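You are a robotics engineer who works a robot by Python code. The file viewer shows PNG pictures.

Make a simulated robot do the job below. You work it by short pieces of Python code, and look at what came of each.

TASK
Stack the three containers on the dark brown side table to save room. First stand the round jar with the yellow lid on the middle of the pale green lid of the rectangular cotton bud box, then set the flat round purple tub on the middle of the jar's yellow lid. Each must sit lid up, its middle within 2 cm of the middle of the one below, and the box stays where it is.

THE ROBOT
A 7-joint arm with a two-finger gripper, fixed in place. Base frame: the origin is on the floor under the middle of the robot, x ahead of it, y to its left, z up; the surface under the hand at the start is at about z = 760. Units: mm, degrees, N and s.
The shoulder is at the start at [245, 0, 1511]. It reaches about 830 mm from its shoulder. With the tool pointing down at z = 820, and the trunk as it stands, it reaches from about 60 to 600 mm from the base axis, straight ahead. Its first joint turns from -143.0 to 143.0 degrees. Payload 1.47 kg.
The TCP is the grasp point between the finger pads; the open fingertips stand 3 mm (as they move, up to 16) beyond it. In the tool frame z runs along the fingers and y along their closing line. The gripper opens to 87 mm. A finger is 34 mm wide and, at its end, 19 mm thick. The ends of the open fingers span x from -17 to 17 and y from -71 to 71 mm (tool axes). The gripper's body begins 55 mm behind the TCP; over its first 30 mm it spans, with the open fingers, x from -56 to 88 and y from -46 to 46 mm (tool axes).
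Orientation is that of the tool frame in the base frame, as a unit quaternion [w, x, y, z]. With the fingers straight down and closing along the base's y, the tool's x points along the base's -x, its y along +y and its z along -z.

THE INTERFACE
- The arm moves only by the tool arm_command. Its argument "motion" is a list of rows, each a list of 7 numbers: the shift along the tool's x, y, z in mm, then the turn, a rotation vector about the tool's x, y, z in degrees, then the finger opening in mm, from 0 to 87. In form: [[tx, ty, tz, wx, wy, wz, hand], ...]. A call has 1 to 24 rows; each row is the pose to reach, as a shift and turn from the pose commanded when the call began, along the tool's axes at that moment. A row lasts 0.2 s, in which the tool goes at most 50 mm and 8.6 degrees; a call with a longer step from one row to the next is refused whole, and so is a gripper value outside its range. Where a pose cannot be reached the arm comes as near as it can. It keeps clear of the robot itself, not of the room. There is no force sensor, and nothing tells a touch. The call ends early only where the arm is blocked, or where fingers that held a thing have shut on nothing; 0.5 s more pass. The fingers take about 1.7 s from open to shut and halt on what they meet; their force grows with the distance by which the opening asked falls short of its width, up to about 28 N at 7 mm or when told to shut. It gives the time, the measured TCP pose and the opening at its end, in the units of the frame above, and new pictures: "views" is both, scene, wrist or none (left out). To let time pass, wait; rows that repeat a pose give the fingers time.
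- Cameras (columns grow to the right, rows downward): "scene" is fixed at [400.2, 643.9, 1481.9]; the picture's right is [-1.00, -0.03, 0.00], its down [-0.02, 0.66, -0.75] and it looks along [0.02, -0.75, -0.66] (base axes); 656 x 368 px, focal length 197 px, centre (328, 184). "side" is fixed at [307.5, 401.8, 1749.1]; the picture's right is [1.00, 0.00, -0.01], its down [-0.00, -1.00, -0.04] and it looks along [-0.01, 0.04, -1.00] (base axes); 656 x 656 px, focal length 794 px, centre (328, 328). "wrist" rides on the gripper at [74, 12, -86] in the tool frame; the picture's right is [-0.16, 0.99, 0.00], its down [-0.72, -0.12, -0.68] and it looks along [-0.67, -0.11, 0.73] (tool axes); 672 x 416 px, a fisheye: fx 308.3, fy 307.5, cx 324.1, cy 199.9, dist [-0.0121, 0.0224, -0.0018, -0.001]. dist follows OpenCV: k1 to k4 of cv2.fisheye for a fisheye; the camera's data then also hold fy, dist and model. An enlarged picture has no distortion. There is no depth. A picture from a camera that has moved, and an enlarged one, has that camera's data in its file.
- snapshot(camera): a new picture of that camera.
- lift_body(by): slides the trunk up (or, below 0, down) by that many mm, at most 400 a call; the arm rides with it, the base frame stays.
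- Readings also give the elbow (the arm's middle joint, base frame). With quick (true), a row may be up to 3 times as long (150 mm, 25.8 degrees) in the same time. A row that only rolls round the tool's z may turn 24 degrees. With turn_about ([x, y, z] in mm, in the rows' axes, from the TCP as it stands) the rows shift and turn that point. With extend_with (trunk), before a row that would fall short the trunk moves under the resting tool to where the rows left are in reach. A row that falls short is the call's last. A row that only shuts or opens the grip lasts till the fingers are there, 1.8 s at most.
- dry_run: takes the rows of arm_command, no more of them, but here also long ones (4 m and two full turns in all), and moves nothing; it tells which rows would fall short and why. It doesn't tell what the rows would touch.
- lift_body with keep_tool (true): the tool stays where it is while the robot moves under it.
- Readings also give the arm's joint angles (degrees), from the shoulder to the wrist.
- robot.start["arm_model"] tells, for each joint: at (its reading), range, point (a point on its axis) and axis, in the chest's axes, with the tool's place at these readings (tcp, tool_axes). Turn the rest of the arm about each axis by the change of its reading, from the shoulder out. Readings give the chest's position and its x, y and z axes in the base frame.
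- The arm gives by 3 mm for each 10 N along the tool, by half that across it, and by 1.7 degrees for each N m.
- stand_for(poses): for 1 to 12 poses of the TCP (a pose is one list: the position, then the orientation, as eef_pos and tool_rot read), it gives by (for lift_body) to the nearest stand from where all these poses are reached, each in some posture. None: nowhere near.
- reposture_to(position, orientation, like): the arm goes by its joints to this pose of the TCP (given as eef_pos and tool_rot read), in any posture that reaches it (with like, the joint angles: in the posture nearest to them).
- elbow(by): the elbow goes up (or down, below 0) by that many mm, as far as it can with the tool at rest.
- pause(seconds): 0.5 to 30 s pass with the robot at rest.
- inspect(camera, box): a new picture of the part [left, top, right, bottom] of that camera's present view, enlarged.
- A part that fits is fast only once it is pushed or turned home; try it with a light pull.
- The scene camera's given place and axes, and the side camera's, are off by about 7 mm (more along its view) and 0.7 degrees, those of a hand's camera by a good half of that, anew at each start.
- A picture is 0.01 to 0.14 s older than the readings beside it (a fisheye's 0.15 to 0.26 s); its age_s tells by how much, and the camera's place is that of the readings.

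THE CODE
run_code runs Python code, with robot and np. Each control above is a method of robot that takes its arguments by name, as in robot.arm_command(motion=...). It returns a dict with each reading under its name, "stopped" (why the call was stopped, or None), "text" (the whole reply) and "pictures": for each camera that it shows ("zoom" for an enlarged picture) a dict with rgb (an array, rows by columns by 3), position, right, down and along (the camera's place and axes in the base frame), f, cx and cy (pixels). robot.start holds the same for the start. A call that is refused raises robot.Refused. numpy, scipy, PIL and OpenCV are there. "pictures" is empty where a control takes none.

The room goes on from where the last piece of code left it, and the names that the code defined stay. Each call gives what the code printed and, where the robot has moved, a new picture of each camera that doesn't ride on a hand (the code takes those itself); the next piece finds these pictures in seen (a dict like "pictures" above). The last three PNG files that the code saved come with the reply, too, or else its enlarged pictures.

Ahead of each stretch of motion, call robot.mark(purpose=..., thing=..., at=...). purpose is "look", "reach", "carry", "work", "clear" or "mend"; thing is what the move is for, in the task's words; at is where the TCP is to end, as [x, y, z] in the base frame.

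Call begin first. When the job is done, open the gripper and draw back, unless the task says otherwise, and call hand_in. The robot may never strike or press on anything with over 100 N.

Request:
begin()

```text
The code runs in /workdir/runs/start0.
time_s: 0.0
eef_pos: [161.5, 353.7, 1072.7]
tool_rot: [-0.001, 0.001, 1.0, 0.0]
opening: 86.9
joint angles: [-78.7, 9.1, -34.0, 22.9, -68.9, -39.3, 76.8]
elbow: [124.4, 196.5, 1256.7]
trunk travel left (down, up): [-801.0, 439.0]
chest position: [0.6, 0.1, 1425.3]
chest axes: [[1.0, 0.0, 0.0], [0.0, 1.0, 0.0], [0.0, 0.0, 1.0]]
at 0 s; pictures: scene, side
```

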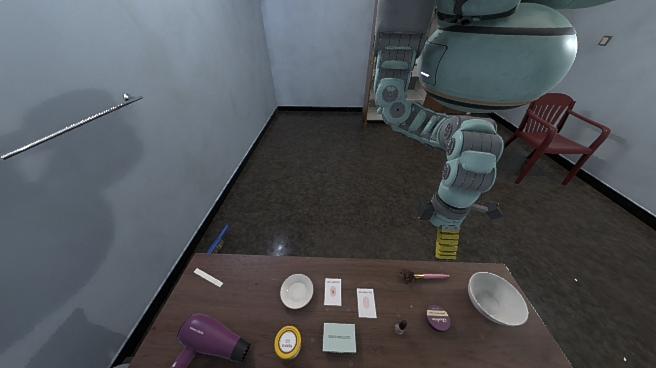

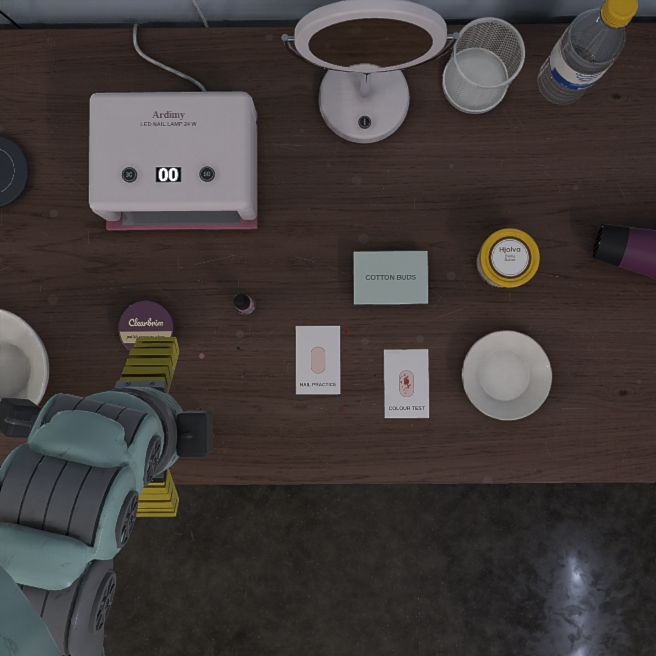

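```python
from PIL import Image
print({k:v for k,v in robot.start.items() if k not in('pictures',)})
for k,p in robot.start['pictures'].items():
    print(k,{a:b for a,b in p.items() if a!='rgb'})
Z={}
Z['s_jar']=robot.inspect(camera='side',box=[450,200,570,320])['pictures']['zoom']
Z['s_box']=robot.inspect(camera='side',box=[330,218,450,338])['pictures']['zoom']
Z['s_tub']=robot.inspect(camera='side',box=[86,266,206,386])['pictures']['zoom']
for k,p in Z.items():
    print(k,p['rgb'].shape,{a:b for a,b in p.items() if a!='rgb'})
```

```text
{'stopped': None, 'text': 'time_s: 0.0\neef_pos: [161.5, 353.7, 1072.7]\ntool_rot: [-0.001, 0.001, 1.0, 0.0]\nopening: 86.9\njoint angles: [-78.7, 9.1, -34.0, 22.9, -68.9, -39.3, 76.8]\nelbow: [124.4, 196.5, 1256.7]\ntrunk travel left (down, up): [-801.0, 439.0]\nchest position: [0.6, 0.1, 1425.3]\nchest axes: [[1.0, 0.0, 0.0], [0.0, 1.0, 0.0], [0.0, 0.0, 1.0]]', 'time_s': 0.0, 'eef_pos': [161.5, 353.7, 1072.7], 'tool_rot': [-0.001, 0.001, 1.0, 0.0], 'opening': 86.9, 'joint angles': [-78.7, 9.1, -34.0, 22.9, -68.9, -39.3, 76.8], 'elbow': [124.4, 196.5, 1256.7], 'trunk travel left (down, up)': [-801.0, 439.0], 'chest position': [0.6, 0.1, 1425.3], 'chest axes': [[1.0, 0.0, 0.0], [0.0, 1.0, 0.0], [0.0, 0.0, 1.0]], 'arm_model': {'at': [-78.67, 9.13, -34.03, 22.95, -68.93, -39.34, 76.82], 'range': [[-141.0, 141.0], [-24.0, 37.0], [-36.0, 36.0], [-17.0, 37.0], [-164.0, 164.0], [-39.0, 39.0], [-172.0, 172.0]], 'point': [[245.0, 0.0, 85.0], [249.4, 21.7, -91.0], [231.3, 65.6, -167.3], [125.6, 198.1, -169.6], [135.0, 238.5, -147.5], [162.1, 353.7, -170.4], [162.1, 353.7, -230.4]], 'axis': [[0.0, 0.0, -1.0], [2.9415, -0.5896, 0.0], [-0.349, -1.7413, -0.9197], [1.8004, 1.3794, -3.2948], [0.2017, 0.8593, 0.47], [2.9207, -0.6852, -0.0004], [-0.0001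, 0.0001, -1.0]], 'slides': [False, False, False, False, False, False, False], 'tcp': [162.1, 353.8, -352.8], 'tool_axes': [[-1.0, 0.0004, 0.0001], [0.0004, 1.0, 0.0001], [-0.0001, 0.0001, -1.0]]}}
scene {'position': array([ 400.2,  643.9, 1481.9]), 'right': array([-0.9995, -0.0306,  0.    ]), 'down': array([-0.0203,  0.6623, -0.749 ]), 'along': array([ 0.0229, -0.7486, -0.6626]), 'f': 197.3, 'cx': 328.0, 'cy': 184.0, 'age_s': 0.113}
wrist {'position': array([  88.9,  364.9, 1158.8]), 'right': array([1.577e-01, 9.875e-01, 1.000e-04]), 'down': array([ 0.724 , -0.1157,  0.68  ]), 'along': array([ 0.6714, -0.1072, -0.7332]), 'f': 308.3, 'cx': 324.1, 'cy': 199.9, 'fy': 307.5, 'dist': array([-0.0121,  0.0224, -0.0018, -0.001 ]), 'model': 'fisheye', 'age_s': 0.218}
side {'position': array([ 307.5,  401.8, 1749.1]), 'right': array([ 1.    ,  0.    , -0.0061]), 'down': array([-2.000e-04, -9.994e-01, -3.580e-02]), 'along': array([-0.0061,  0.0358, -0.9993]), 'f': 794.3, 'cx': 328.0, 'cy': 328.0, 'age_s': 0.103}
s_jar (656, 656, 3) {'position': array([ 307.5,  401.8, 1749.1]), 'right': array([ 1.    ,  0.    , -0.0061]), 'down': array([-2.000e-04, -9.994e-01, -3.580e-02]), 'along': array([-0.0061,  0.0358, -0.9993]), 'f': 4342.0, 'cx': -666.9, 'cy': 699.7, 'age_s': 0.103}
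s_box (656, 656, 3) {'position': array([ 307.5,  401.8, 1749.1]), 'right': array([ 1.    ,  0.    , -0.0061]), 'down': array([-2.000e-04, -9.994e-01, -3.580e-02]), 'along': array([-0.0061,  0.0358, -0.9993]), 'f': 4342.0, 'cx': -10.9, 'cy': 601.3, 'age_s': 0.103}
s_tub (656, 656, 3) {'position': array([ 307.5,  401.8, 1749.1]), 'right': array([ 1.    ,  0.    , -0.0061]), 'down': array([-2.000e-04, -9.994e-01, -3.580e-02]), 'along': array([-0.0061,  0.0358, -0.9993]), 'f': 4342.0, 'cx': 1322.9, 'cy': 338.9, 'age_s': 0.103}
at 0 s; pictures: 002_zoom.png, 003_zoom.png, 004_zoom.png
```

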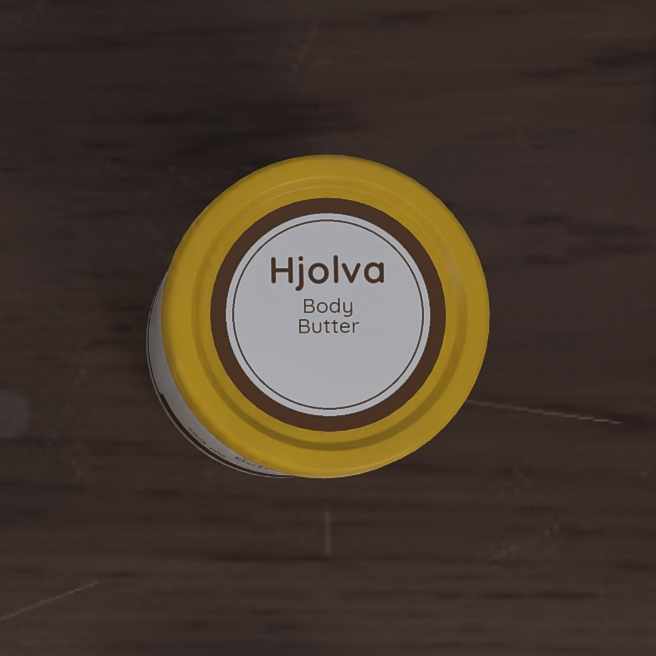

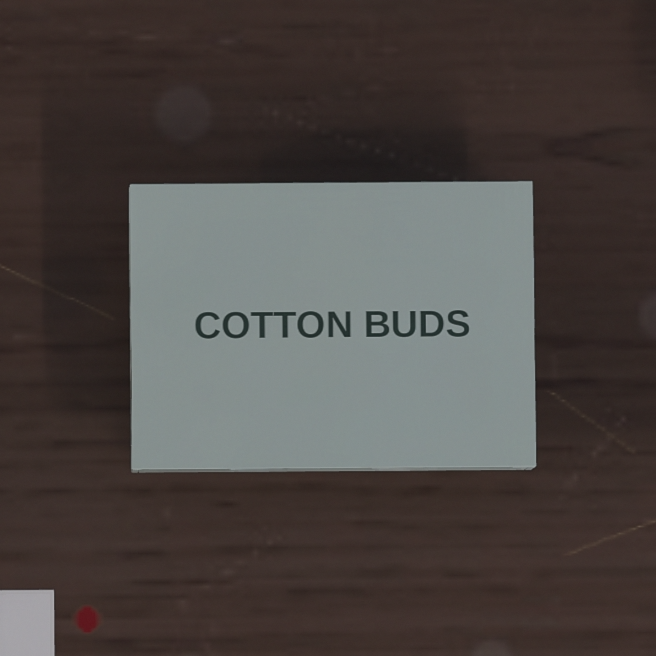

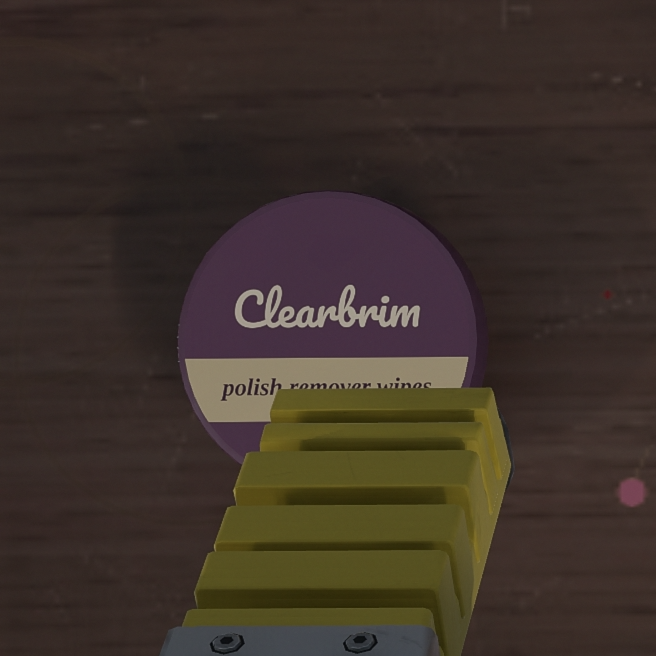

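```python
Z['c_jar']=robot.inspect(camera='scene',box=[258,308,318,368])['pictures']['zoom']
Z['c_box']=robot.inspect(camera='scene',box=[310,308,370,368])['pictures']['zoom']
Z['c_tub']=robot.inspect(camera='scene',box=[408,288,468,348])['pictures']['zoom']
for k,p in Z.items():
    print(k,p['rgb'].shape,{a:b for a,b in p.items() if a!='rgb'})
```

```text
s_jar (656, 656, 3) {'position': array([ 307.5,  401.8, 1749.1]), 'right': array([ 1.    ,  0.    , -0.0061]), 'down': array([-2.000e-04, -9.994e-01, -3.580e-02]), 'along': array([-0.0061,  0.0358, -0.9993]), 'f': 4342.0, 'cx': -666.9, 'cy': 699.7, 'age_s': 0.103}
s_box (656, 656, 3) {'position': array([ 307.5,  401.8, 1749.1]), 'right': array([ 1.    ,  0.    , -0.0061]), 'down': array([-2.000e-04, -9.994e-01, -3.580e-02]), 'along': array([-0.0061,  0.0358, -0.9993]), 'f': 4342.0, 'cx': -10.9, 'cy': 601.3, 'age_s': 0.103}
s_tub (656, 656, 3) {'position': array([ 307.5,  401.8, 1749.1]), 'right': array([ 1.    ,  0.    , -0.0061]), 'down': array([-2.000e-04, -9.994e-01, -3.580e-02]), 'along': array([-0.0061,  0.0358, -0.9993]), 'f': 4342.0, 'cx': 1322.9, 'cy': 338.9, 'age_s': 0.103}
c_jar (368, 656, 3) {'position': array([ 400.2,  643.9, 1481.9]), 'right': array([-0.9995, -0.0306,  0.    ]), 'down': array([-0.0203,  0.6623, -0.749 ]), 'along': array([ 0.0229, -0.7486, -0.6626]), 'f': 1210.2, 'cx': 573.3, 'cy': -760.5, 'age_s': 0.113}
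c_box (368, 656, 3) {'position': array([ 400.2,  643.9, 1481.9]), 'right': array([-0.9995, -0.0306,  0.    ]), 'down': array([-0.0203,  0.6623, -0.749 ]), 'along': array([ 0.0229, -0.7486, -0.6626]), 'f': 1210.2, 'cx': 254.4, 'cy': -760.5, 'age_s': 0.113}
c_tub (368, 656, 3) {'position': array([ 400.2,  643.9, 1481.9]), 'right': array([-0.9995, -0.0306,  0.    ]), 'down': array([-0.0203,  0.6623, -0.749 ]), 'along': array([ 0.0229, -0.7486, -0.6626]), 'f': 1210.2, 'cx': -346.7, 'cy': -637.9, 'age_s': 0.113}
at 0 s; pictures: 005_zoom.png, 006_zoom.png, 007_zoom.png
```

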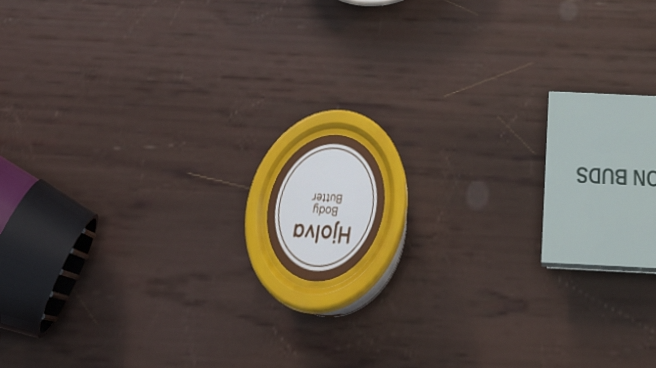

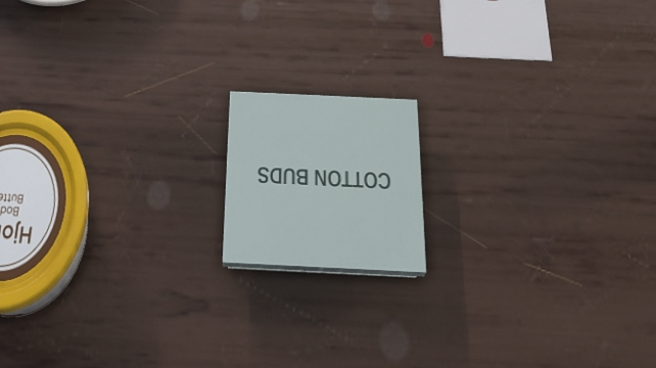

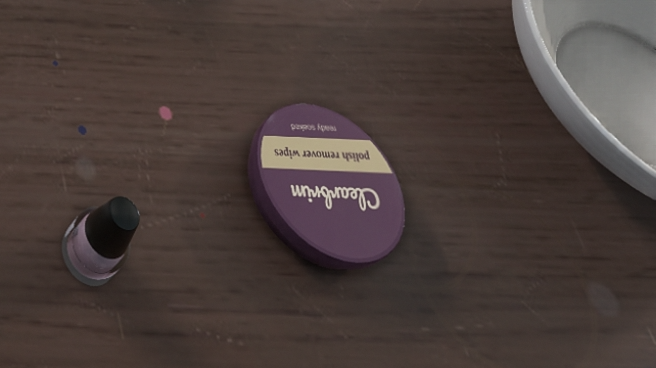

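```python
import cv2
def ray(p,u,v):
    if p.get('model')=='fisheye':
        K=np.array([[p['f'],0,p['cx']],[0,p['fy'],p['cy']],[0,0,1.]])
        x,y=cv2.fisheye.undistortPoints(np.array([[[u,v]]],float),K,np.array(p['dist'],float))[0,0]
    else:
        x=(u-p['cx'])/p['f'];y=(v-p['cy'])/p['f']
    d=np.array(p['right'])*x+np.array(p['down'])*y+np.array(p['along'])
    return np.array(p['position'],float),d/np.linalg.norm(d)
def atz(p,u,v,z):
    o,d=ray(p,u,v);return o+d*(z-o[2])/d[2]
def tri(*rs):
    A=np.zeros((3,3));b=np.zeros(3)
    for o,d in rs:
        M=np.eye(3)-np.outer(d,d);A+=M;b+=M@o
    x=np.linalg.solve(A,b)
    return x.round(1),[round(float(np.linalg.norm(np.cross(x-o,d))),1) for o,d in rs]
np.set_printoptions(suppress=True,precision=2)
print('jar',tri(ray(Z['s_jar'],328,314),ray(Z['c_jar'],326,207)))
for a,b in [((129,184),(426,272)),((532,181),(223,262)),((536,466),(230,92)),((131,469),(417,99))]:
    print('box',tri(ray(Z['s_box'],*a),ray(Z['c_box'],*b)))
print('red drop',tri(ray(Z['s_box'],87,619),ray(Z['c_box'],428,41)))
print('card corner',tri(ray(Z['s_box'],54,590),ray(Z['c_box'],443,55)))
print('spot',tri(ray(Z['s_box'],183,113),ray(Z['c_box'],394,340)))
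print('pink drop',tri(ray(Z['s_tub'],632,492),ray(Z['c_tub'],166,113)))
print('tub label corner',tri(ray(Z['s_tub'],185,359),ray(Z['c_tub'],393,176)))
print('tub label corner',tri(ray(Z['s_tub'],468,357),ray(Z['c_tub'],262,167)))
print('scratch',tri(ray(Z['s_jar'],620,423),ray(Z['c_jar'],187,173)))
w=robot.snapshot(camera='wrist')['pictures']['wrist']
W0=w
Image.fromarray(w['rgb']).resize((1344,832),Image.LANCZOS).save('w0.png')
```

```text
jar (array([521.7, 523.9, 775.5]), [3.4, 3.4])
box (array([328.8, 536.2, 751.6]), [5.4, 5.4])
box (array([422.4, 536.1, 750.2]), [4.5, 4.5])
box (array([422.4, 470. , 752.9]), [4.8, 4.8])
box (array([328.8, 470. , 755.5]), [5.6, 5.6])
red drop (array([318.6, 436.7, 727.3]), [6.2, 6.2])
card corner (array([311.1, 443.4, 728.9]), [5.9, 5.9])
spot (array([342.4, 556.9, 722.3]), [5.4, 5.4])
pink drop (array([132.5, 406.7, 732. ]), [8.1, 8.1])
tub label corner (array([ 33. , 438.4, 755. ]), [8.9, 8.9])
tub label corner (array([ 99.2, 437.8, 757.2]), [7.9, 7.9])
scratch (array([602.6, 504.1, 723.6]), [2.8, 2.8])
at 0 s; pictures: w0.png
```

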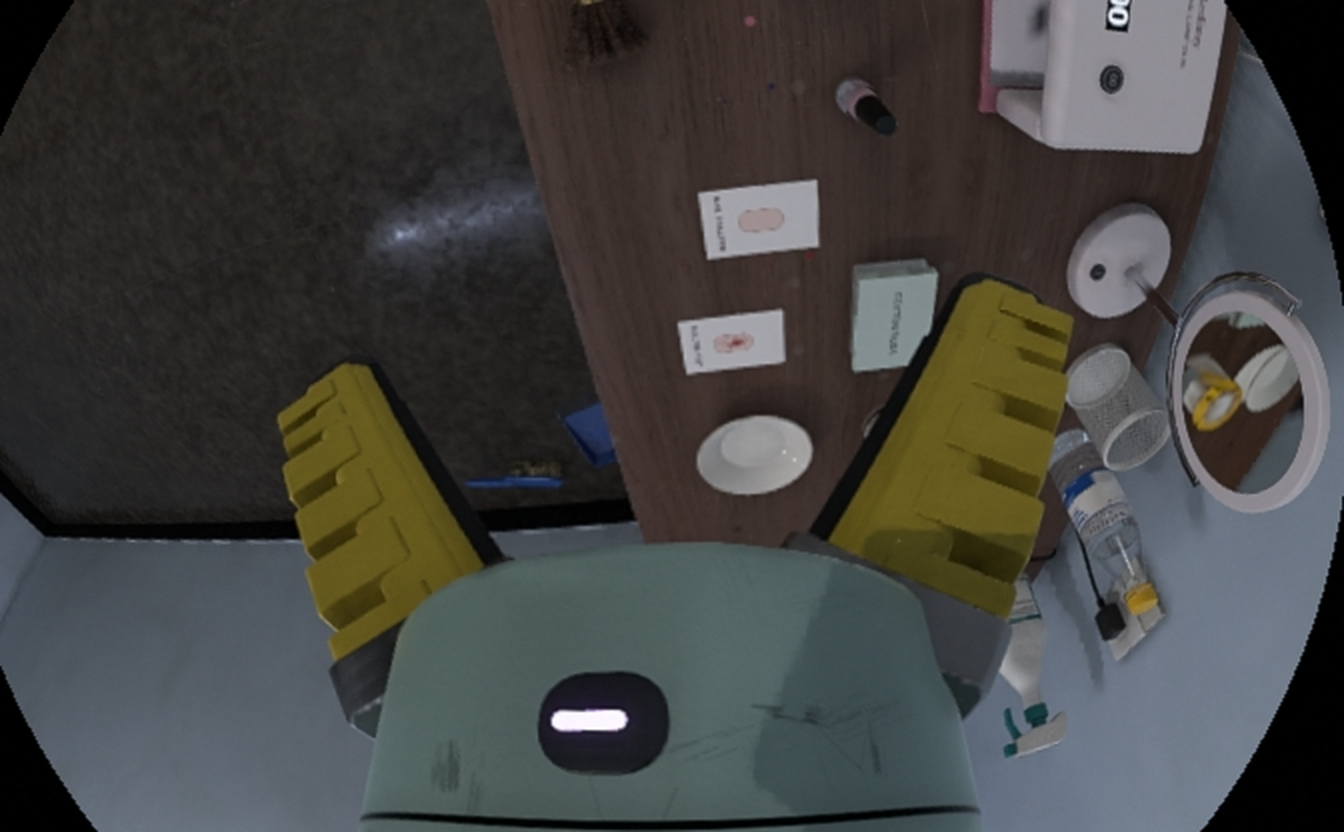

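```python
Z['w_cards']=robot.inspect(camera='wrist',box=[320,75,500,200])['pictures']['zoom']
Z['s_cards']=robot.inspect(camera='side',box=[270,240,460,430])['pictures']['zoom']
Z['c_cards']=robot.inspect(camera='scene',box=[300,270,400,326])['pictures']['zoom']
for k in ['w_cards','s_cards','c_cards']:
    p=Z[k];print(k,p['rgb'].shape,{a:b for a,b in p.items() if a!='rgb'})
    im=Image.fromarray(p['rgb']);im.resize((im.width*2,im.height*2),Image.LANCZOS).save(k+'.png')
```

```text
w_cards (672, 672, 3) {'position': array([  88.9,  364.9, 1158.8]), 'right': array([0.16, 0.99, 0.  ]), 'down': array([ 0.72, -0.12,  0.68]), 'along': array([ 0.67, -0.11, -0.73]), 'f': 957.5, 'cx': 13.6, 'cy': 569.9, 'age_s': 0.218}
s_cards (656, 656, 3) {'position': array([ 307.5,  401.8, 1749.1]), 'right': array([ 1.  ,  0.  , -0.01]), 'down': array([-0.  , -1.  , -0.04]), 'along': array([-0.01,  0.04, -1.  ]), 'f': 2742.3, 'cx': 200.3, 'cy': 303.8, 'age_s': 0.103}
c_cards (368, 656, 3) {'position': array([ 400.2,  643.9, 1481.9]), 'right': array([-1.  , -0.03,  0.  ]), 'down': array([-0.02,  0.66, -0.75]), 'along': array([ 0.02, -0.75, -0.66]), 'f': 1294.4, 'cx': 183.7, 'cy': -563.8, 'age_s': 0.113}
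at 0 s; pictures: w_cards.png, s_cards.png, c_cards.png
```

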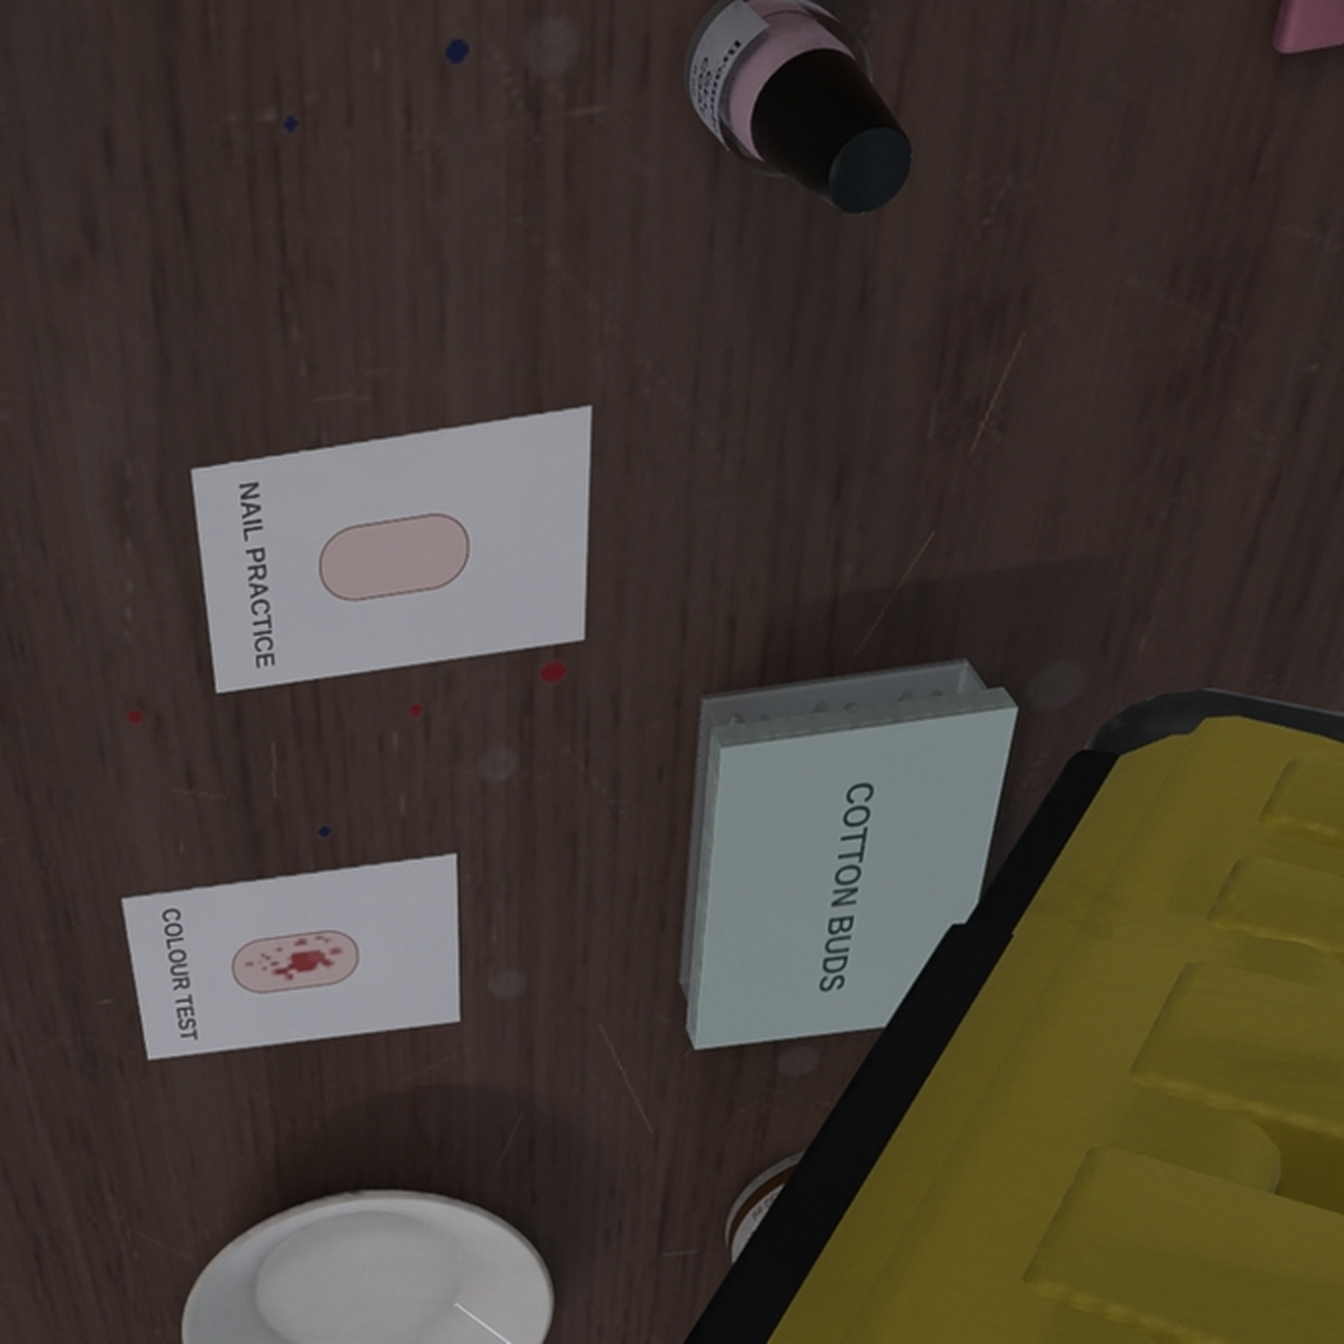

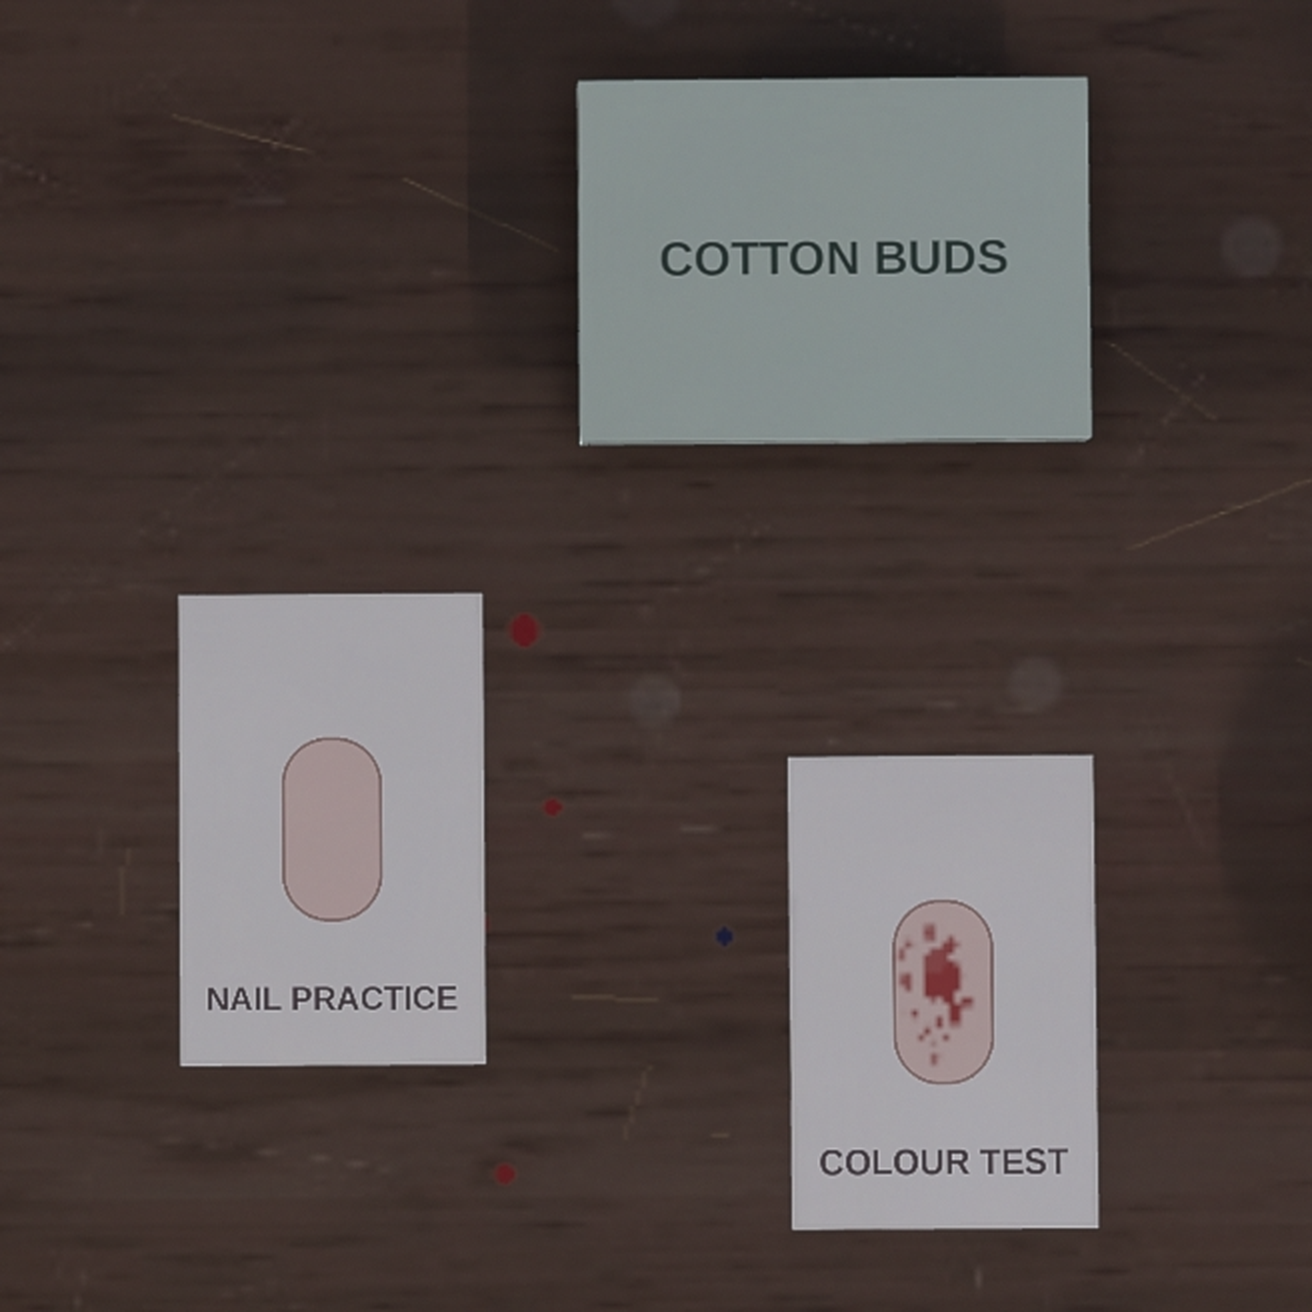

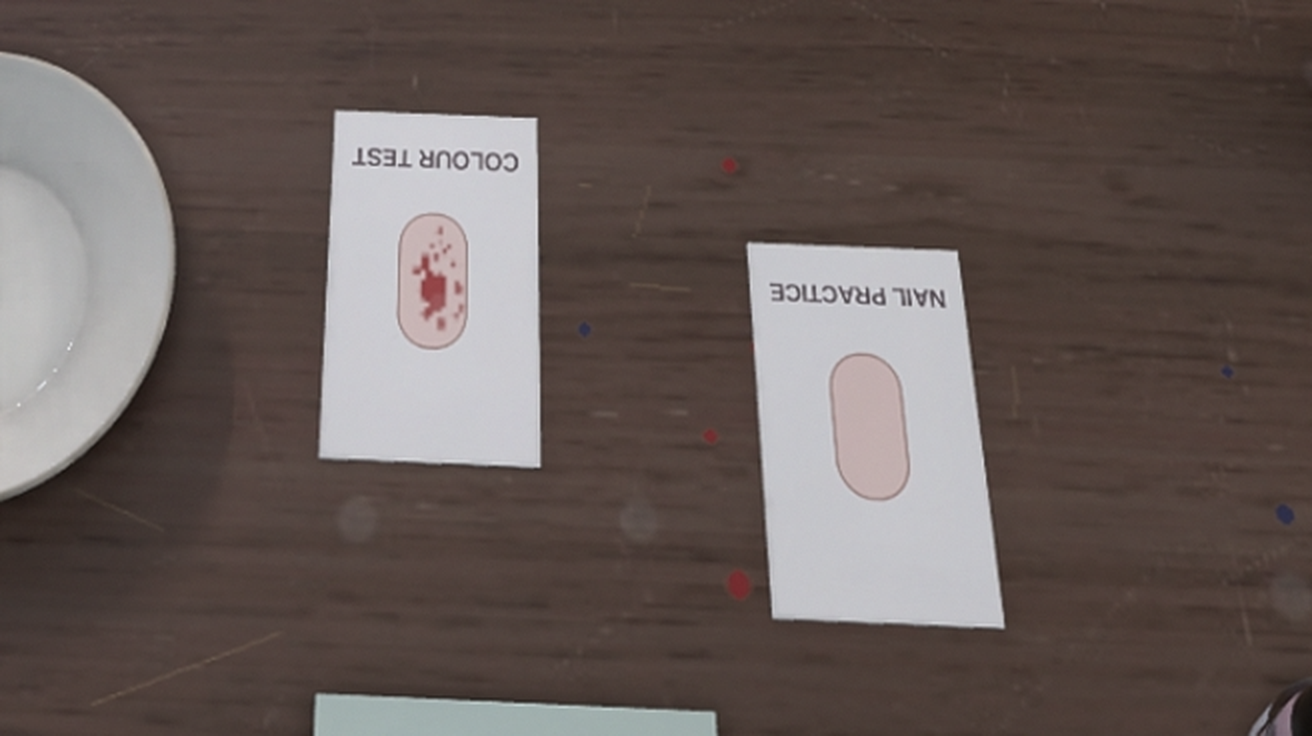

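```python
from scipy.optimize import least_squares
from scipy.spatial.transform import Rotation as Rot
OBS=[] # (point, pic key, u, v)
def add(name,key,u,v,s=1): OBS.append((name,key,u/s,v/s))
T={'n1':((178,596),(1005,628),(592,406)),'n2':((483,593),(772,618),(584,639)),'n3':((486,1063),(747,242),(217,693)),'n4':((180,1066),(958,251),(191,469)),
'c1':((788,757),(541,467),(457,854)),'c2':((1093,755),(319,457),(460,1021)),'c3':((1099,1227),(335,110),(148,1060)),'c4':((792,1229),(537,118),(122,898)),
'r1':((524,630),(738,585),(553,672)),'r2':((552,807),(711,436),(416,711)),'r3':((505,1174),(729,165),(135,717)),'b1':((724,936),(584,329),(324,831))}
for n,(s,c,w) in T.items():
    add('T'+n,'s_cards',*s,2);add('T'+n,'c_cards',*c,2);add('T'+n,'w_cards',*w,2)
add('Tb2','c_cards',1284,514,2);add('Tb2','w_cards',457,51,2)
add('Tb3','c_cards',1227,371,2);add('Tb3','w_cards',291,124,2)
add('Tpink','s_tub',632,492);add('Tpink','c_tub',166,113)
Z['W0']=W0
add('Tpink','W0',750,21,2)
add('Tscr','s_jar',620,423);add('Tscr','c_jar',187,173)
add('Tspot','s_box',183,113);add('Tspot','c_box',394,340);add('Tspot','w_cards',1055,685,2)
for n,a,b,c in [('bx1',(129,184),(426,272),(1018,707)),('bx2',(532,181),(223,262),None),('bx3',(536,466),(230,92),(695,1049)),('bx4',(131,469),(417,99),(720,746))]:
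    add(n,'s_box',*a);add(n,'c_box',*b)
    if c: add(n,'w_cards',*c,2)
add('jar','s_jar',328,314);add('jar','c_jar',326,206)
add('tubL','s_tub',185,359);add('tubL','c_tub',393,176)
add('tubR','s_tub',468,357);add('tubR','c_tub',262,167)
def camid(k): return {'s':0,'c':1,'w':2}[k[0].lower()]
def corr(p,c):
    R=np.array([p['right'],p['down'],p['along']],float).T
    q=dict(p);q['position']=np.array(p['position'])+R@c[:3]
    R2=R@Rot.from_rotvec(np.radians(c[3:])).as_matrix()
    q['right'],q['down'],q['along']=R2.T
    return q
def bundle(zprior=(760,10),verbose=True):
    names=sorted({o[0] for o in OBS})
    X0=[]
    for n in names:
        rs=[ray(Z[k],u,v) for m,k,u,v in OBS if m==n]
        X0.append(tri(*rs)[0] if len(rs)>1 else rs[0][0]+rs[0][1]*(760-rs[0][0][2])/rs[0][1][2])
    loc=[]
    for m,k,u,v in OBS:
        p=Z[k];o,d=ray(p,u,v);R=np.array([p['right'],p['down'],p['along']],float).T
        sig=max(1.0/p['f'],0.0012 if camid(k)==2 else 0.0003)
        loc.append((names.index(m),camid(k),o,R,np.linalg.solve(R,d),sig))
    def f(x):
        C=x[:18].reshape(3,6);zt=x[18];X=x[19:].reshape(-1,3)
        Rc=[Rot.from_rotvec(np.radians(c[3:])).as_matrix() for c in C]
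        r=[]
        for i,c,o,R,dl,sig in loc:
            v=X[i]-(o+R@C[c,:3]);v/=np.linalg.norm(v)
            d=R@Rc[c]@dl;d/=np.linalg.norm(d)
            r.extend((v-d)/sig)
        for i,n in enumerate(names):
            if n[0]=='T': r.append((X[i,2]-zt)/0.4)
        r.extend(C[0]/[5,5,8,.5,.5,.5]);r.extend(C[1]/[5,5,8,.5,.5,.5]);r.extend(C[2]/[2.5,2.5,4,.3,.3,.3])
        r.append((zt-zprior[0])/zprior[1])
        return np.array(r)
    x0=np.r_[np.zeros(18),755,np.ravel(X0)]
    s=least_squares(f,x0)
    cov=np.linalg.inv(s.jac.T@s.jac);sd=np.sqrt(np.diag(cov))
    C=s.x[:18].reshape(3,6);P=dict(zip(names,s.x[19:].reshape(-1,3)))
    if verbose:
        print('cost',s.cost,'n',len(s.fun));print(C);print('table',s.x[18],sd[18])
        for i,n in enumerate(names):
            if n[0]!='T':print(n,P[n],sd[19+3*i:22+3*i])
        for j,o in enumerate(OBS):
            e=np.linalg.norm(s.fun[3*j:3*j+3])
            if e>2:print('res',o,e)
    return C,s.x[18],P
C,zt,P=bundle()
C_,zt_,P_=bundle((760,1000))
print(np.linalg.norm(P['Tn1']-P['Tn2']),np.linalg.norm(P['Tn2']-P['Tn3']))
```

```text
cost 6.030076466277803 n 231
[[ 0.83 -3.23  3.16  0.67  0.07  0.14]
 [-2.97  2.64  2.4   0.01 -0.71 -0.31]
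 [-1.24  0.04 -2.96  0.04 -0.24  0.08]]
table 760.8963678809014 5.5286655620703735
bx1 [335.01 543.3  787.23] [3.42 3.15 5.3 ]
bx2 [424.34 543.7  787.56] [3.93 3.25 5.7 ]
bx3 [424.87 480.4  786.48] [3.91 3.03 5.4 ]
bx4 [335.2  479.82 786.51] [3.41 2.93 5.28]
jar [519.03 532.39 811.6 ] [4.57 3.3  5.51]
tubL [ 50.2  447.18 781.44] [3.37 2.88 6.  ]
tubR [114.02 447.24 784.59] [3.14 2.83 5.85]
cost 6.024282175644041 n 231
[[ 0.81 -3.23  3.34  0.67  0.07  0.14]
 [-2.88  2.62  2.5   0.02 -0.7  -0.31]
 [-1.22  0.11 -3.05  0.03 -0.24  0.09]]
table 761.2928634013915 6.6321886031853134
bx1 [334.89 543.23 787.61] [3.59 3.23 6.31]
bx2 [424.17 543.62 787.93] [4.23 3.32 6.66]
bx3 [424.69 480.36 786.86] [4.23 3.05 6.44]
bx4 [335.08 479.79 786.88] [3.58 2.95 6.3 ]
jar [518.81 532.32 811.95] [5.02 3.36 6.4 ]
tubL [ 50.24 447.16 781.83] [3.39 2.89 7.  ]
tubR [114.02 447.22 784.98] [3.14 2.84 6.85]
54.78142760047119 84.29184156263554
at 0 s; pictures: none, as the robot has not moved
```

```python
def cp(k): return corr(Z[k],C[camid(k)])
def circ(pts):
    pts=np.array(pts)[:,:2];A=np.c_[2*pts,np.ones(len(pts))];s=np.linalg.lstsq(A,(pts**2).sum(1),rcond=None)[0]
    return s[:2],2*np.sqrt(s[2]+s[0]**2+s[1]**2)
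print('jar',circ([atz(cp('s_jar'),u,v,810) for u,v in [(328,155),(489,315),(328,476),(167,315),(442,202)]]))
print('tub',circ([atz(cp('s_tub'),u,v,783) for u,v in [(328,191),(178,341),(478,341),(236,461),(222,235)]]))
print('bowl',[atz(cp('s_jar')|dict(f=794.3,cx=328,cy=328),u,v,z) for u,v,z in [(507,330,790),(49,370,830),(594,240,790),(244,304,800),(180,228,770),(370,70,1000)]])
q=[0,0,1,0]
poses=[[519,532,790]+q,[519,532,880]+q,[380,512,815]+q,[380,512,930]+q,[82,451,772]+q,[82,451,900]+q]
print(robot.stand_for(poses=poses)['text'])
for p in poses: print(p,robot.stand_for(poses=[p])['text'])
```

```text
jar (array([519.43, 532.38]), np.float64(69.81297040000769))
tub (array([ 82.43, 451.04]), np.float64(66.84824283344881))
bowl [array([519.13, 447.54, 790.  ]), array([-18.13, 400.97, 830.  ]), array([625.66, 556.22, 790.  ]), array([203.45, 479.02, 800.  ]), array([120.55, 575.99, 770.  ]), array([ 345.41,  687.08, 1000.  ])]
by: None
[519, 532, 790, 0, 0, 1, 0] by: None
[519, 532, 880, 0, 0, 1, 0] by: None
[380, 512, 815, 0, 0, 1, 0] by: None
[380, 512, 930, 0, 0, 1, 0] by: None
[82, 451, 772, 0, 0, 1, 0] by: -400.0
[82, 451, 900, 0, 0, 1, 0] by: -300.0
at 0 s; pictures: scene, side
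```

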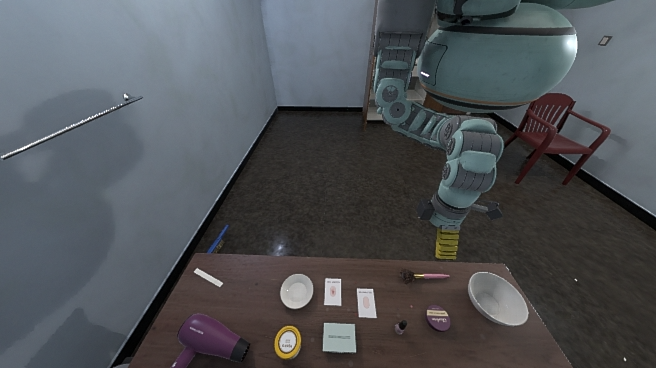

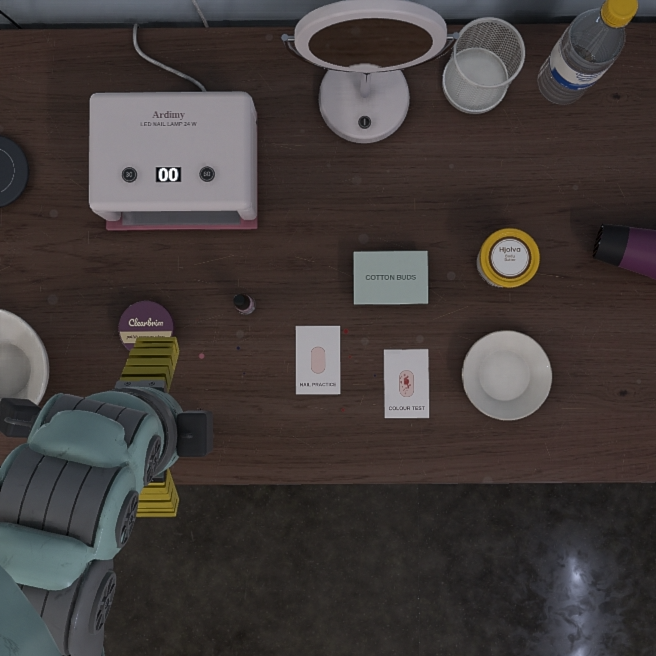

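```python
def Rtool(az,tilt):
    a=np.radians(az);t=np.radians(tilt)
    out=np.array([np.cos(a),np.sin(a),0]);up=np.array([0,0,1.])
    z=out*np.sin(t)-up*np.cos(t);x=out*np.cos(t)+up*np.sin(t);y=np.cross(z,x)
    return np.c_[x,y,z]
def quat(R):
    q=Rot.from_matrix(R).as_quat();return [float(q[3]),float(q[0]),float(q[1]),float(q[2])]
def Rq(q): return Rot.from_quat([q[1],q[2],q[3],q[0]]).as_matrix()
for name,p,azs in [('jar',[519,532,790],[63]),('box',[380,512,817],[75]),('top',[380,512,850],[75]),('tub',[82,451,772],[110,90])]:
    for az in azs:
        print(name,az,[(t,robot.stand_for(poses=[p+quat(Rtool(az,t))])['by']) for t in (0,5,10,15,20,25,30,35,40,45,50,60)])
z=robot.inspect(camera='scene',box=[360,80,560,270])
z=robot.inspect(camera='side',box=[0,320,260,580])
```

```text
jar 63 [(0, None), (5, None), (10, None), (15, None), (20, None), (25, None), (30, -500.0), (35, -400.0), (40, -400.0), (45, -400.0), (50, -400.0), (60, -400.0)]
box 75 [(0, None), (5, None), (10, -400.0), (15, -400.0), (20, -300.0), (25, -300.0), (30, -300.0), (35, -300.0), (40, -300.0), (45, -300.0), (50, -300.0), (60, -300.0)]
top 75 [(0, None), (5, None), (10, -400.0), (15, -300.0), (20, -300.0), (25, -300.0), (30, -300.0), (35, -300.0), (40, -200.0), (45, -200.0), (50, -200.0), (60, -300.0)]
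tub 110 [(0, None), (5, -400.0), (10, -300.0), (15, -300.0), (20, -300.0), (25, -300.0), (30, -300.0), (35, -300.0), (40, -300.0), (45, -300.0), (50, -300.0), (60, -300.0)]
tub 90 [(0, None), (5, -400.0), (10, -300.0), (15, -300.0), (20, -300.0), (25, -300.0), (30, -300.0), (35, -300.0), (40, -300.0), (45, -300.0), (50, -300.0), (60, -300.0)]
at 0 s; pictures: scene, side, 080_zoom.png, 081_zoom.png
```

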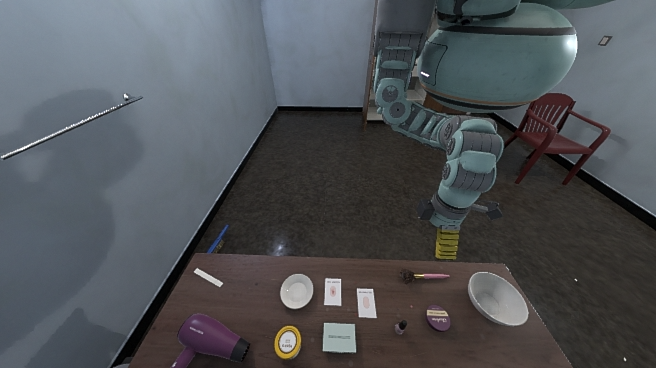

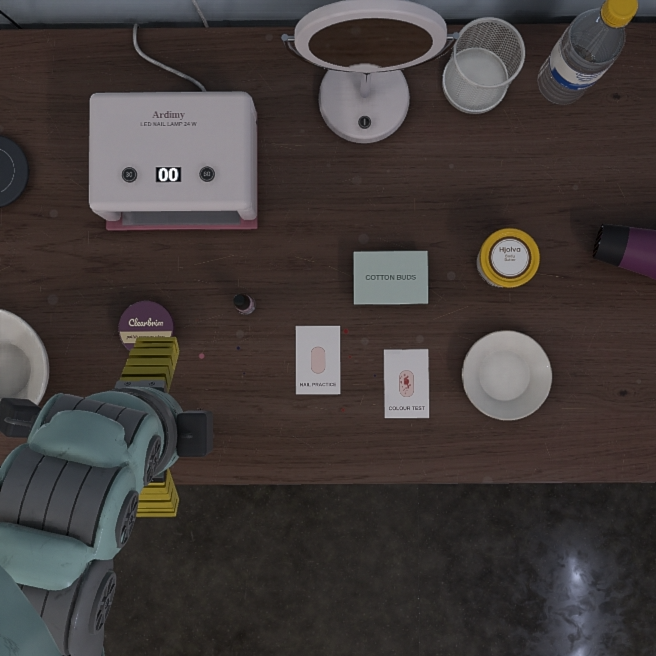

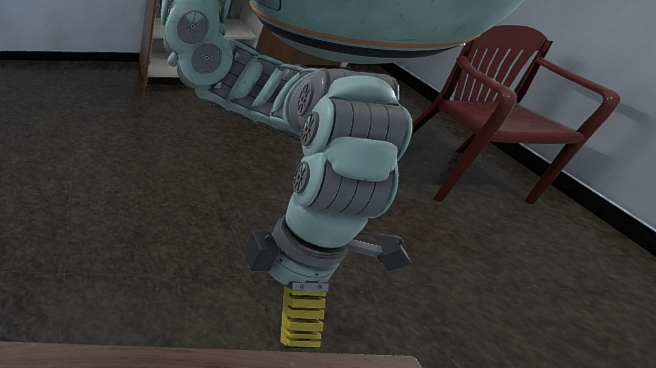

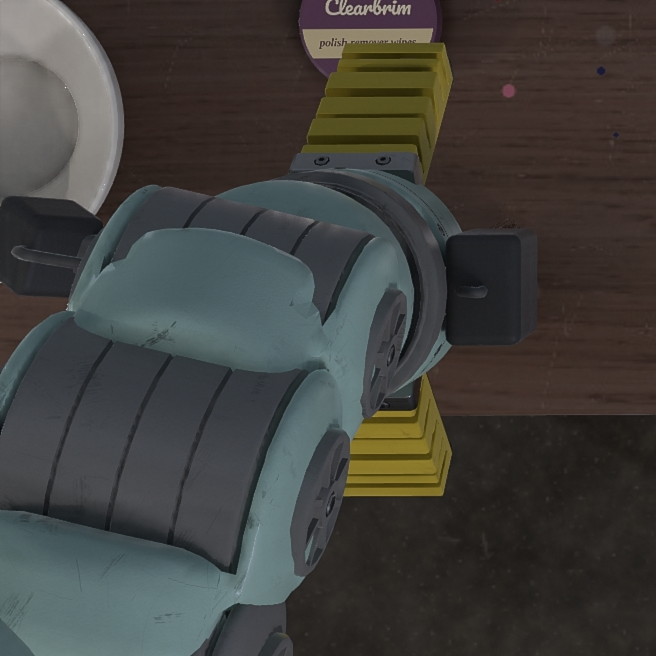

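```python
AM=robot.start['arm_model']
at=np.array(AM['at']);rng=np.array(AM['range']);PT=np.array(AM['point']);AX=np.array(AM['axis'])
def fk(q,cz):
    R=np.eye(3);t=np.zeros(3);pts=[]
    for i in range(7):
        pts.append(R@PT[i]+t)
        Ri=Rot.from_rotvec(AX[i]*np.radians(q[i]-at[i])).as_matrix()
        t=t+R@(PT[i]-Ri@PT[i]);R=R@Ri
    c=np.array([0.6,0.1,cz])
    return R@np.array(AM['tcp'])+t+c,R@np.array(AM['tool_axes']).T,np.array(pts)+c
def ik(p,R,cz,q0,w=0.02):
    def f(q):
        a,b,_=fk(q,cz)
        return np.r_[a-p,np.degrees(Rot.from_matrix(b@R.T).as_rotvec())*3,w*(q-q0)*np.linalg.norm(AX,axis=1)]
    s=least_squares(f,np.clip(q0,rng[:,0]+.01,rng[:,1]-.01),bounds=(rng[:,0],rng[:,1]))
    return s.x,np.linalg.norm(s.fun[:6])
print(fk(at,1425.3))
for cz in (1075,1025,975):
  for name,p,az,t in [('jar',[519,532,790],63,35),('jar',[519,532,790],63,40),('jar',[519,532,790],63,45),('jarup',[519,532,850],63,40),('box',[380,512,817],75,40),('tub',[82,451,772],110,15),('top',[380,512,850],75,15)]:
    q0=at.copy();q0[6]=0
    q,e=ik(np.array(p),Rtool(az,t),cz,q0)
    print(cz,name,t,q.round(0),round(e,1),fk(q,cz)[2][1:].round(0).tolist())
```

```text
(array([ 162.7,  353.9, 1072.5]), array([[-1.,  0., -0.],
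       [ 0.,  1.,  0.],
       [ 0.,  0., -1.]]), array([[ 245.6,    0.1, 1510.3],
       [ 250. ,   21.8, 1334.3],
       [ 231.9,   65.7, 1258. ],
       [ 126.2,  198.2, 1255.7],
       [ 135.6,  238.6, 1277.8],
       [ 162.7,  353.8, 1254.9],
       [ 162.7,  353.8, 1194.9]]))
1075 jar 35 [ -48.   20.  -11.   11.  -17.  -20. -172.] 56.8 [[260.0, 17.0, 984.0], [290.0, 90.0, 941.0], [355.0, 245.0, 961.0], [374.0, 287.0, 973.0], [427.0, 384.0, 925.0], [449.0, 420.0, 883.0]]
1075 jar 40 [ -48.   20.  -11.   11.  -18.  -19. -172.] 49.1 [[260.0, 17.0, 984.0], [290.0, 89.0, 940.0], [355.0, 245.0, 957.0], [374.0, 286.0, 969.0], [427.0, 382.0, 918.0], [450.0, 420.0, 878.0]]
1075 jar 45 [ -48.   19.  -12.   11.  -19.  -17. -172.] 41.9 [[260.0, 17.0, 984.0], [289.0, 89.0, 939.0], [355.0, 244.0, 953.0], [374.0, 286.0, 963.0], [427.0, 381.0, 910.0], [451.0, 421.0, 873.0]]
1075 jarup 40 [ -47.   22.  -12.   11.  -16.  -21. -172.] 44.6 [[261.0, 16.0, 984.0], [296.0, 92.0, 951.0], [358.0, 245.0, 991.0], [376.0, 285.0, 1008.0], [430.0, 386.0, 972.0], [453.0, 425.0, 932.0]]
1075 box 40 [ -39.   20.  -28.    9.  -30.  -23. -172.] 0.1 [[263.0, 14.0, 984.0], [305.0, 82.0, 942.0], [323.0, 244.0, 987.0], [328.0, 289.0, 1001.0], [349.0, 399.0, 957.0], [359.0, 436.0, 911.0]]
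1075 tub 15 [-92.  17. -14.  18. -19. -36. 172.] 10.6 [[245.0, 22.0, 984.0], [216.0, 88.0, 930.0], [144.0, 242.0, 928.0], [135.0, 279.0, 955.0], [106.0, 396.0, 947.0], [99.0, 412.0, 889.0]]
1075 top 15 [ -56.   25.  -14.   11.  -12.  -31. -172.] 42.6 [[258.0, 18.0, 984.0], [283.0, 101.0, 960.0], [309.0, 259.0, 1017.0], [317.0, 300.0, 1038.0], [344.0, 415.0, 1014.0], [352.0, 438.0, 960.0]]
1025 jar 35 [ -47.   22.  -12.   11.  -16.  -22. -172.] 53.4 [[261.0, 16.0, 934.0], [295.0, 92.0, 900.0], [358.0, 245.0, 938.0], [376.0, 285.0, 955.0], [429.0, 387.0, 920.0], [451.0, 423.0, 878.0]]
1025 jar 40 [ -47.   22.  -12.   11.  -16.  -21. -172.] 44.9 [[261.0, 16.0, 934.0], [295.0, 92.0, 899.0], [358.0, 245.0, 935.0], [376.0, 285.0, 951.0], [429.0, 386.0, 913.0], [452.0, 425.0, 873.0]]
1025 jar 45 [ -47.   22.  -13.   10.  -17.  -19. -172.] 37.0 [[261.0, 16.0, 934.0], [295.0, 91.0, 898.0], [358.0, 245.0, 932.0], [376.0, 285.0, 947.0], [430.0, 385.0, 906.0], [454.0, 426.0, 868.0]]
1025 jarup 40 [ -46.   25.  -13.   11.  -14.  -23. -172.] 45.7 [[261.0, 16.0, 934.0], [300.0, 93.0, 910.0], [359.0, 242.0, 967.0], [376.0, 280.0, 989.0], [430.0, 385.0, 967.0], [453.0, 424.0, 928.0]]
1025 box 40 [ -38.   23.  -28.   10.  -25.  -25. -172.] 0.1 [[263.0, 14.0, 934.0], [310.0, 84.0, 903.0], [324.0, 241.0, 965.0], [329.0, 283.0, 985.0], [349.0, 399.0, 957.0], [359.0, 436.0, 911.0]]
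1025 tub 15 [-92.  19. -15.  19. -19. -39. 172.] 11.2 [[245.0, 22.0, 934.0], [216.0, 94.0, 888.0], [141.0, 245.0, 903.0], [134.0, 278.0, 935.0], [105.0, 395.0, 946.0], [99.0, 411.0, 888.0]]
1025 top 15 [ -55.   27.  -14.   11.   -9.  -33. -172.] 46.5 [[258.0, 18.0, 934.0], [285.0, 103.0, 919.0], [310.0, 254.0, 991.0], [317.0, 292.0, 1018.0], [344.0, 409.0, 1009.0], [352.0, 434.0, 955.0]]
975 jar 35 [ -46.   24.  -12.   11.  -13.  -24. -172.] 54.1 [[261.0, 16.0, 884.0], [299.0, 94.0, 859.0], [359.0, 242.0, 914.0], [376.0, 280.0, 936.0], [430.0, 386.0, 914.0], [452.0, 423.0, 872.0]]
975 jar 40 [ -46.   24.  -13.   11.  -14.  -23. -172.] 45.2 [[261.0, 16.0, 884.0], [299.0, 93.0, 858.0], [359.0, 242.0, 912.0], [376.0, 281.0, 933.0], [430.0, 386.0, 908.0], [453.0, 425.0, 869.0]]
975 jar 45 [ -46.   24.  -13.   11.  -15.  -21. -172.] 36.6 [[261.0, 16.0, 884.0], [300.0, 93.0, 857.0], [360.0, 242.0, 909.0], [376.0, 281.0, 929.0], [430.0, 386.0, 902.0], [454.0, 426.0, 864.0]]
975 jarup 40 [ -45.   27.  -13.   11.  -11.  -25. -172.] 50.6 [[261.0, 16.0, 884.0], [302.0, 94.0, 869.0], [359.0, 237.0, 940.0], [374.0, 272.0, 967.0], [428.0, 380.0, 959.0], [451.0, 420.0, 921.0]]
975 box 40 [ -42.   27.  -23.    9.  -13.  -27. -172.] 1.5 [[262.0, 15.0, 884.0], [307.0, 92.0, 872.0], [323.0, 240.0, 952.0], [327.0, 281.0, 975.0], [348.0, 398.0, 956.0], [359.0, 435.0, 910.0]]
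975 tub 15 [-113.   26.    6.   11.    6.  -35.  172.] 12.2 [[237.0, 21.0, 884.0], [181.0, 88.0, 866.0], [147.0, 241.0, 932.0], [138.0, 279.0, 958.0], [107.0, 395.0, 945.0], [100.0, 412.0, 888.0]]
975 top 15 [ -55.   28.  -13.   12.   -6.  -35. -172.] 54.0 [[258.0, 18.0, 884.0], [286.0, 104.0, 877.0], [311.0, 248.0, 963.0], [317.0, 282.0, 994.0], [343.0, 399.0, 1002.0], [351.0, 426.0, 949.0]]
at 0 s; pictures: none, as the robot has not moved
```

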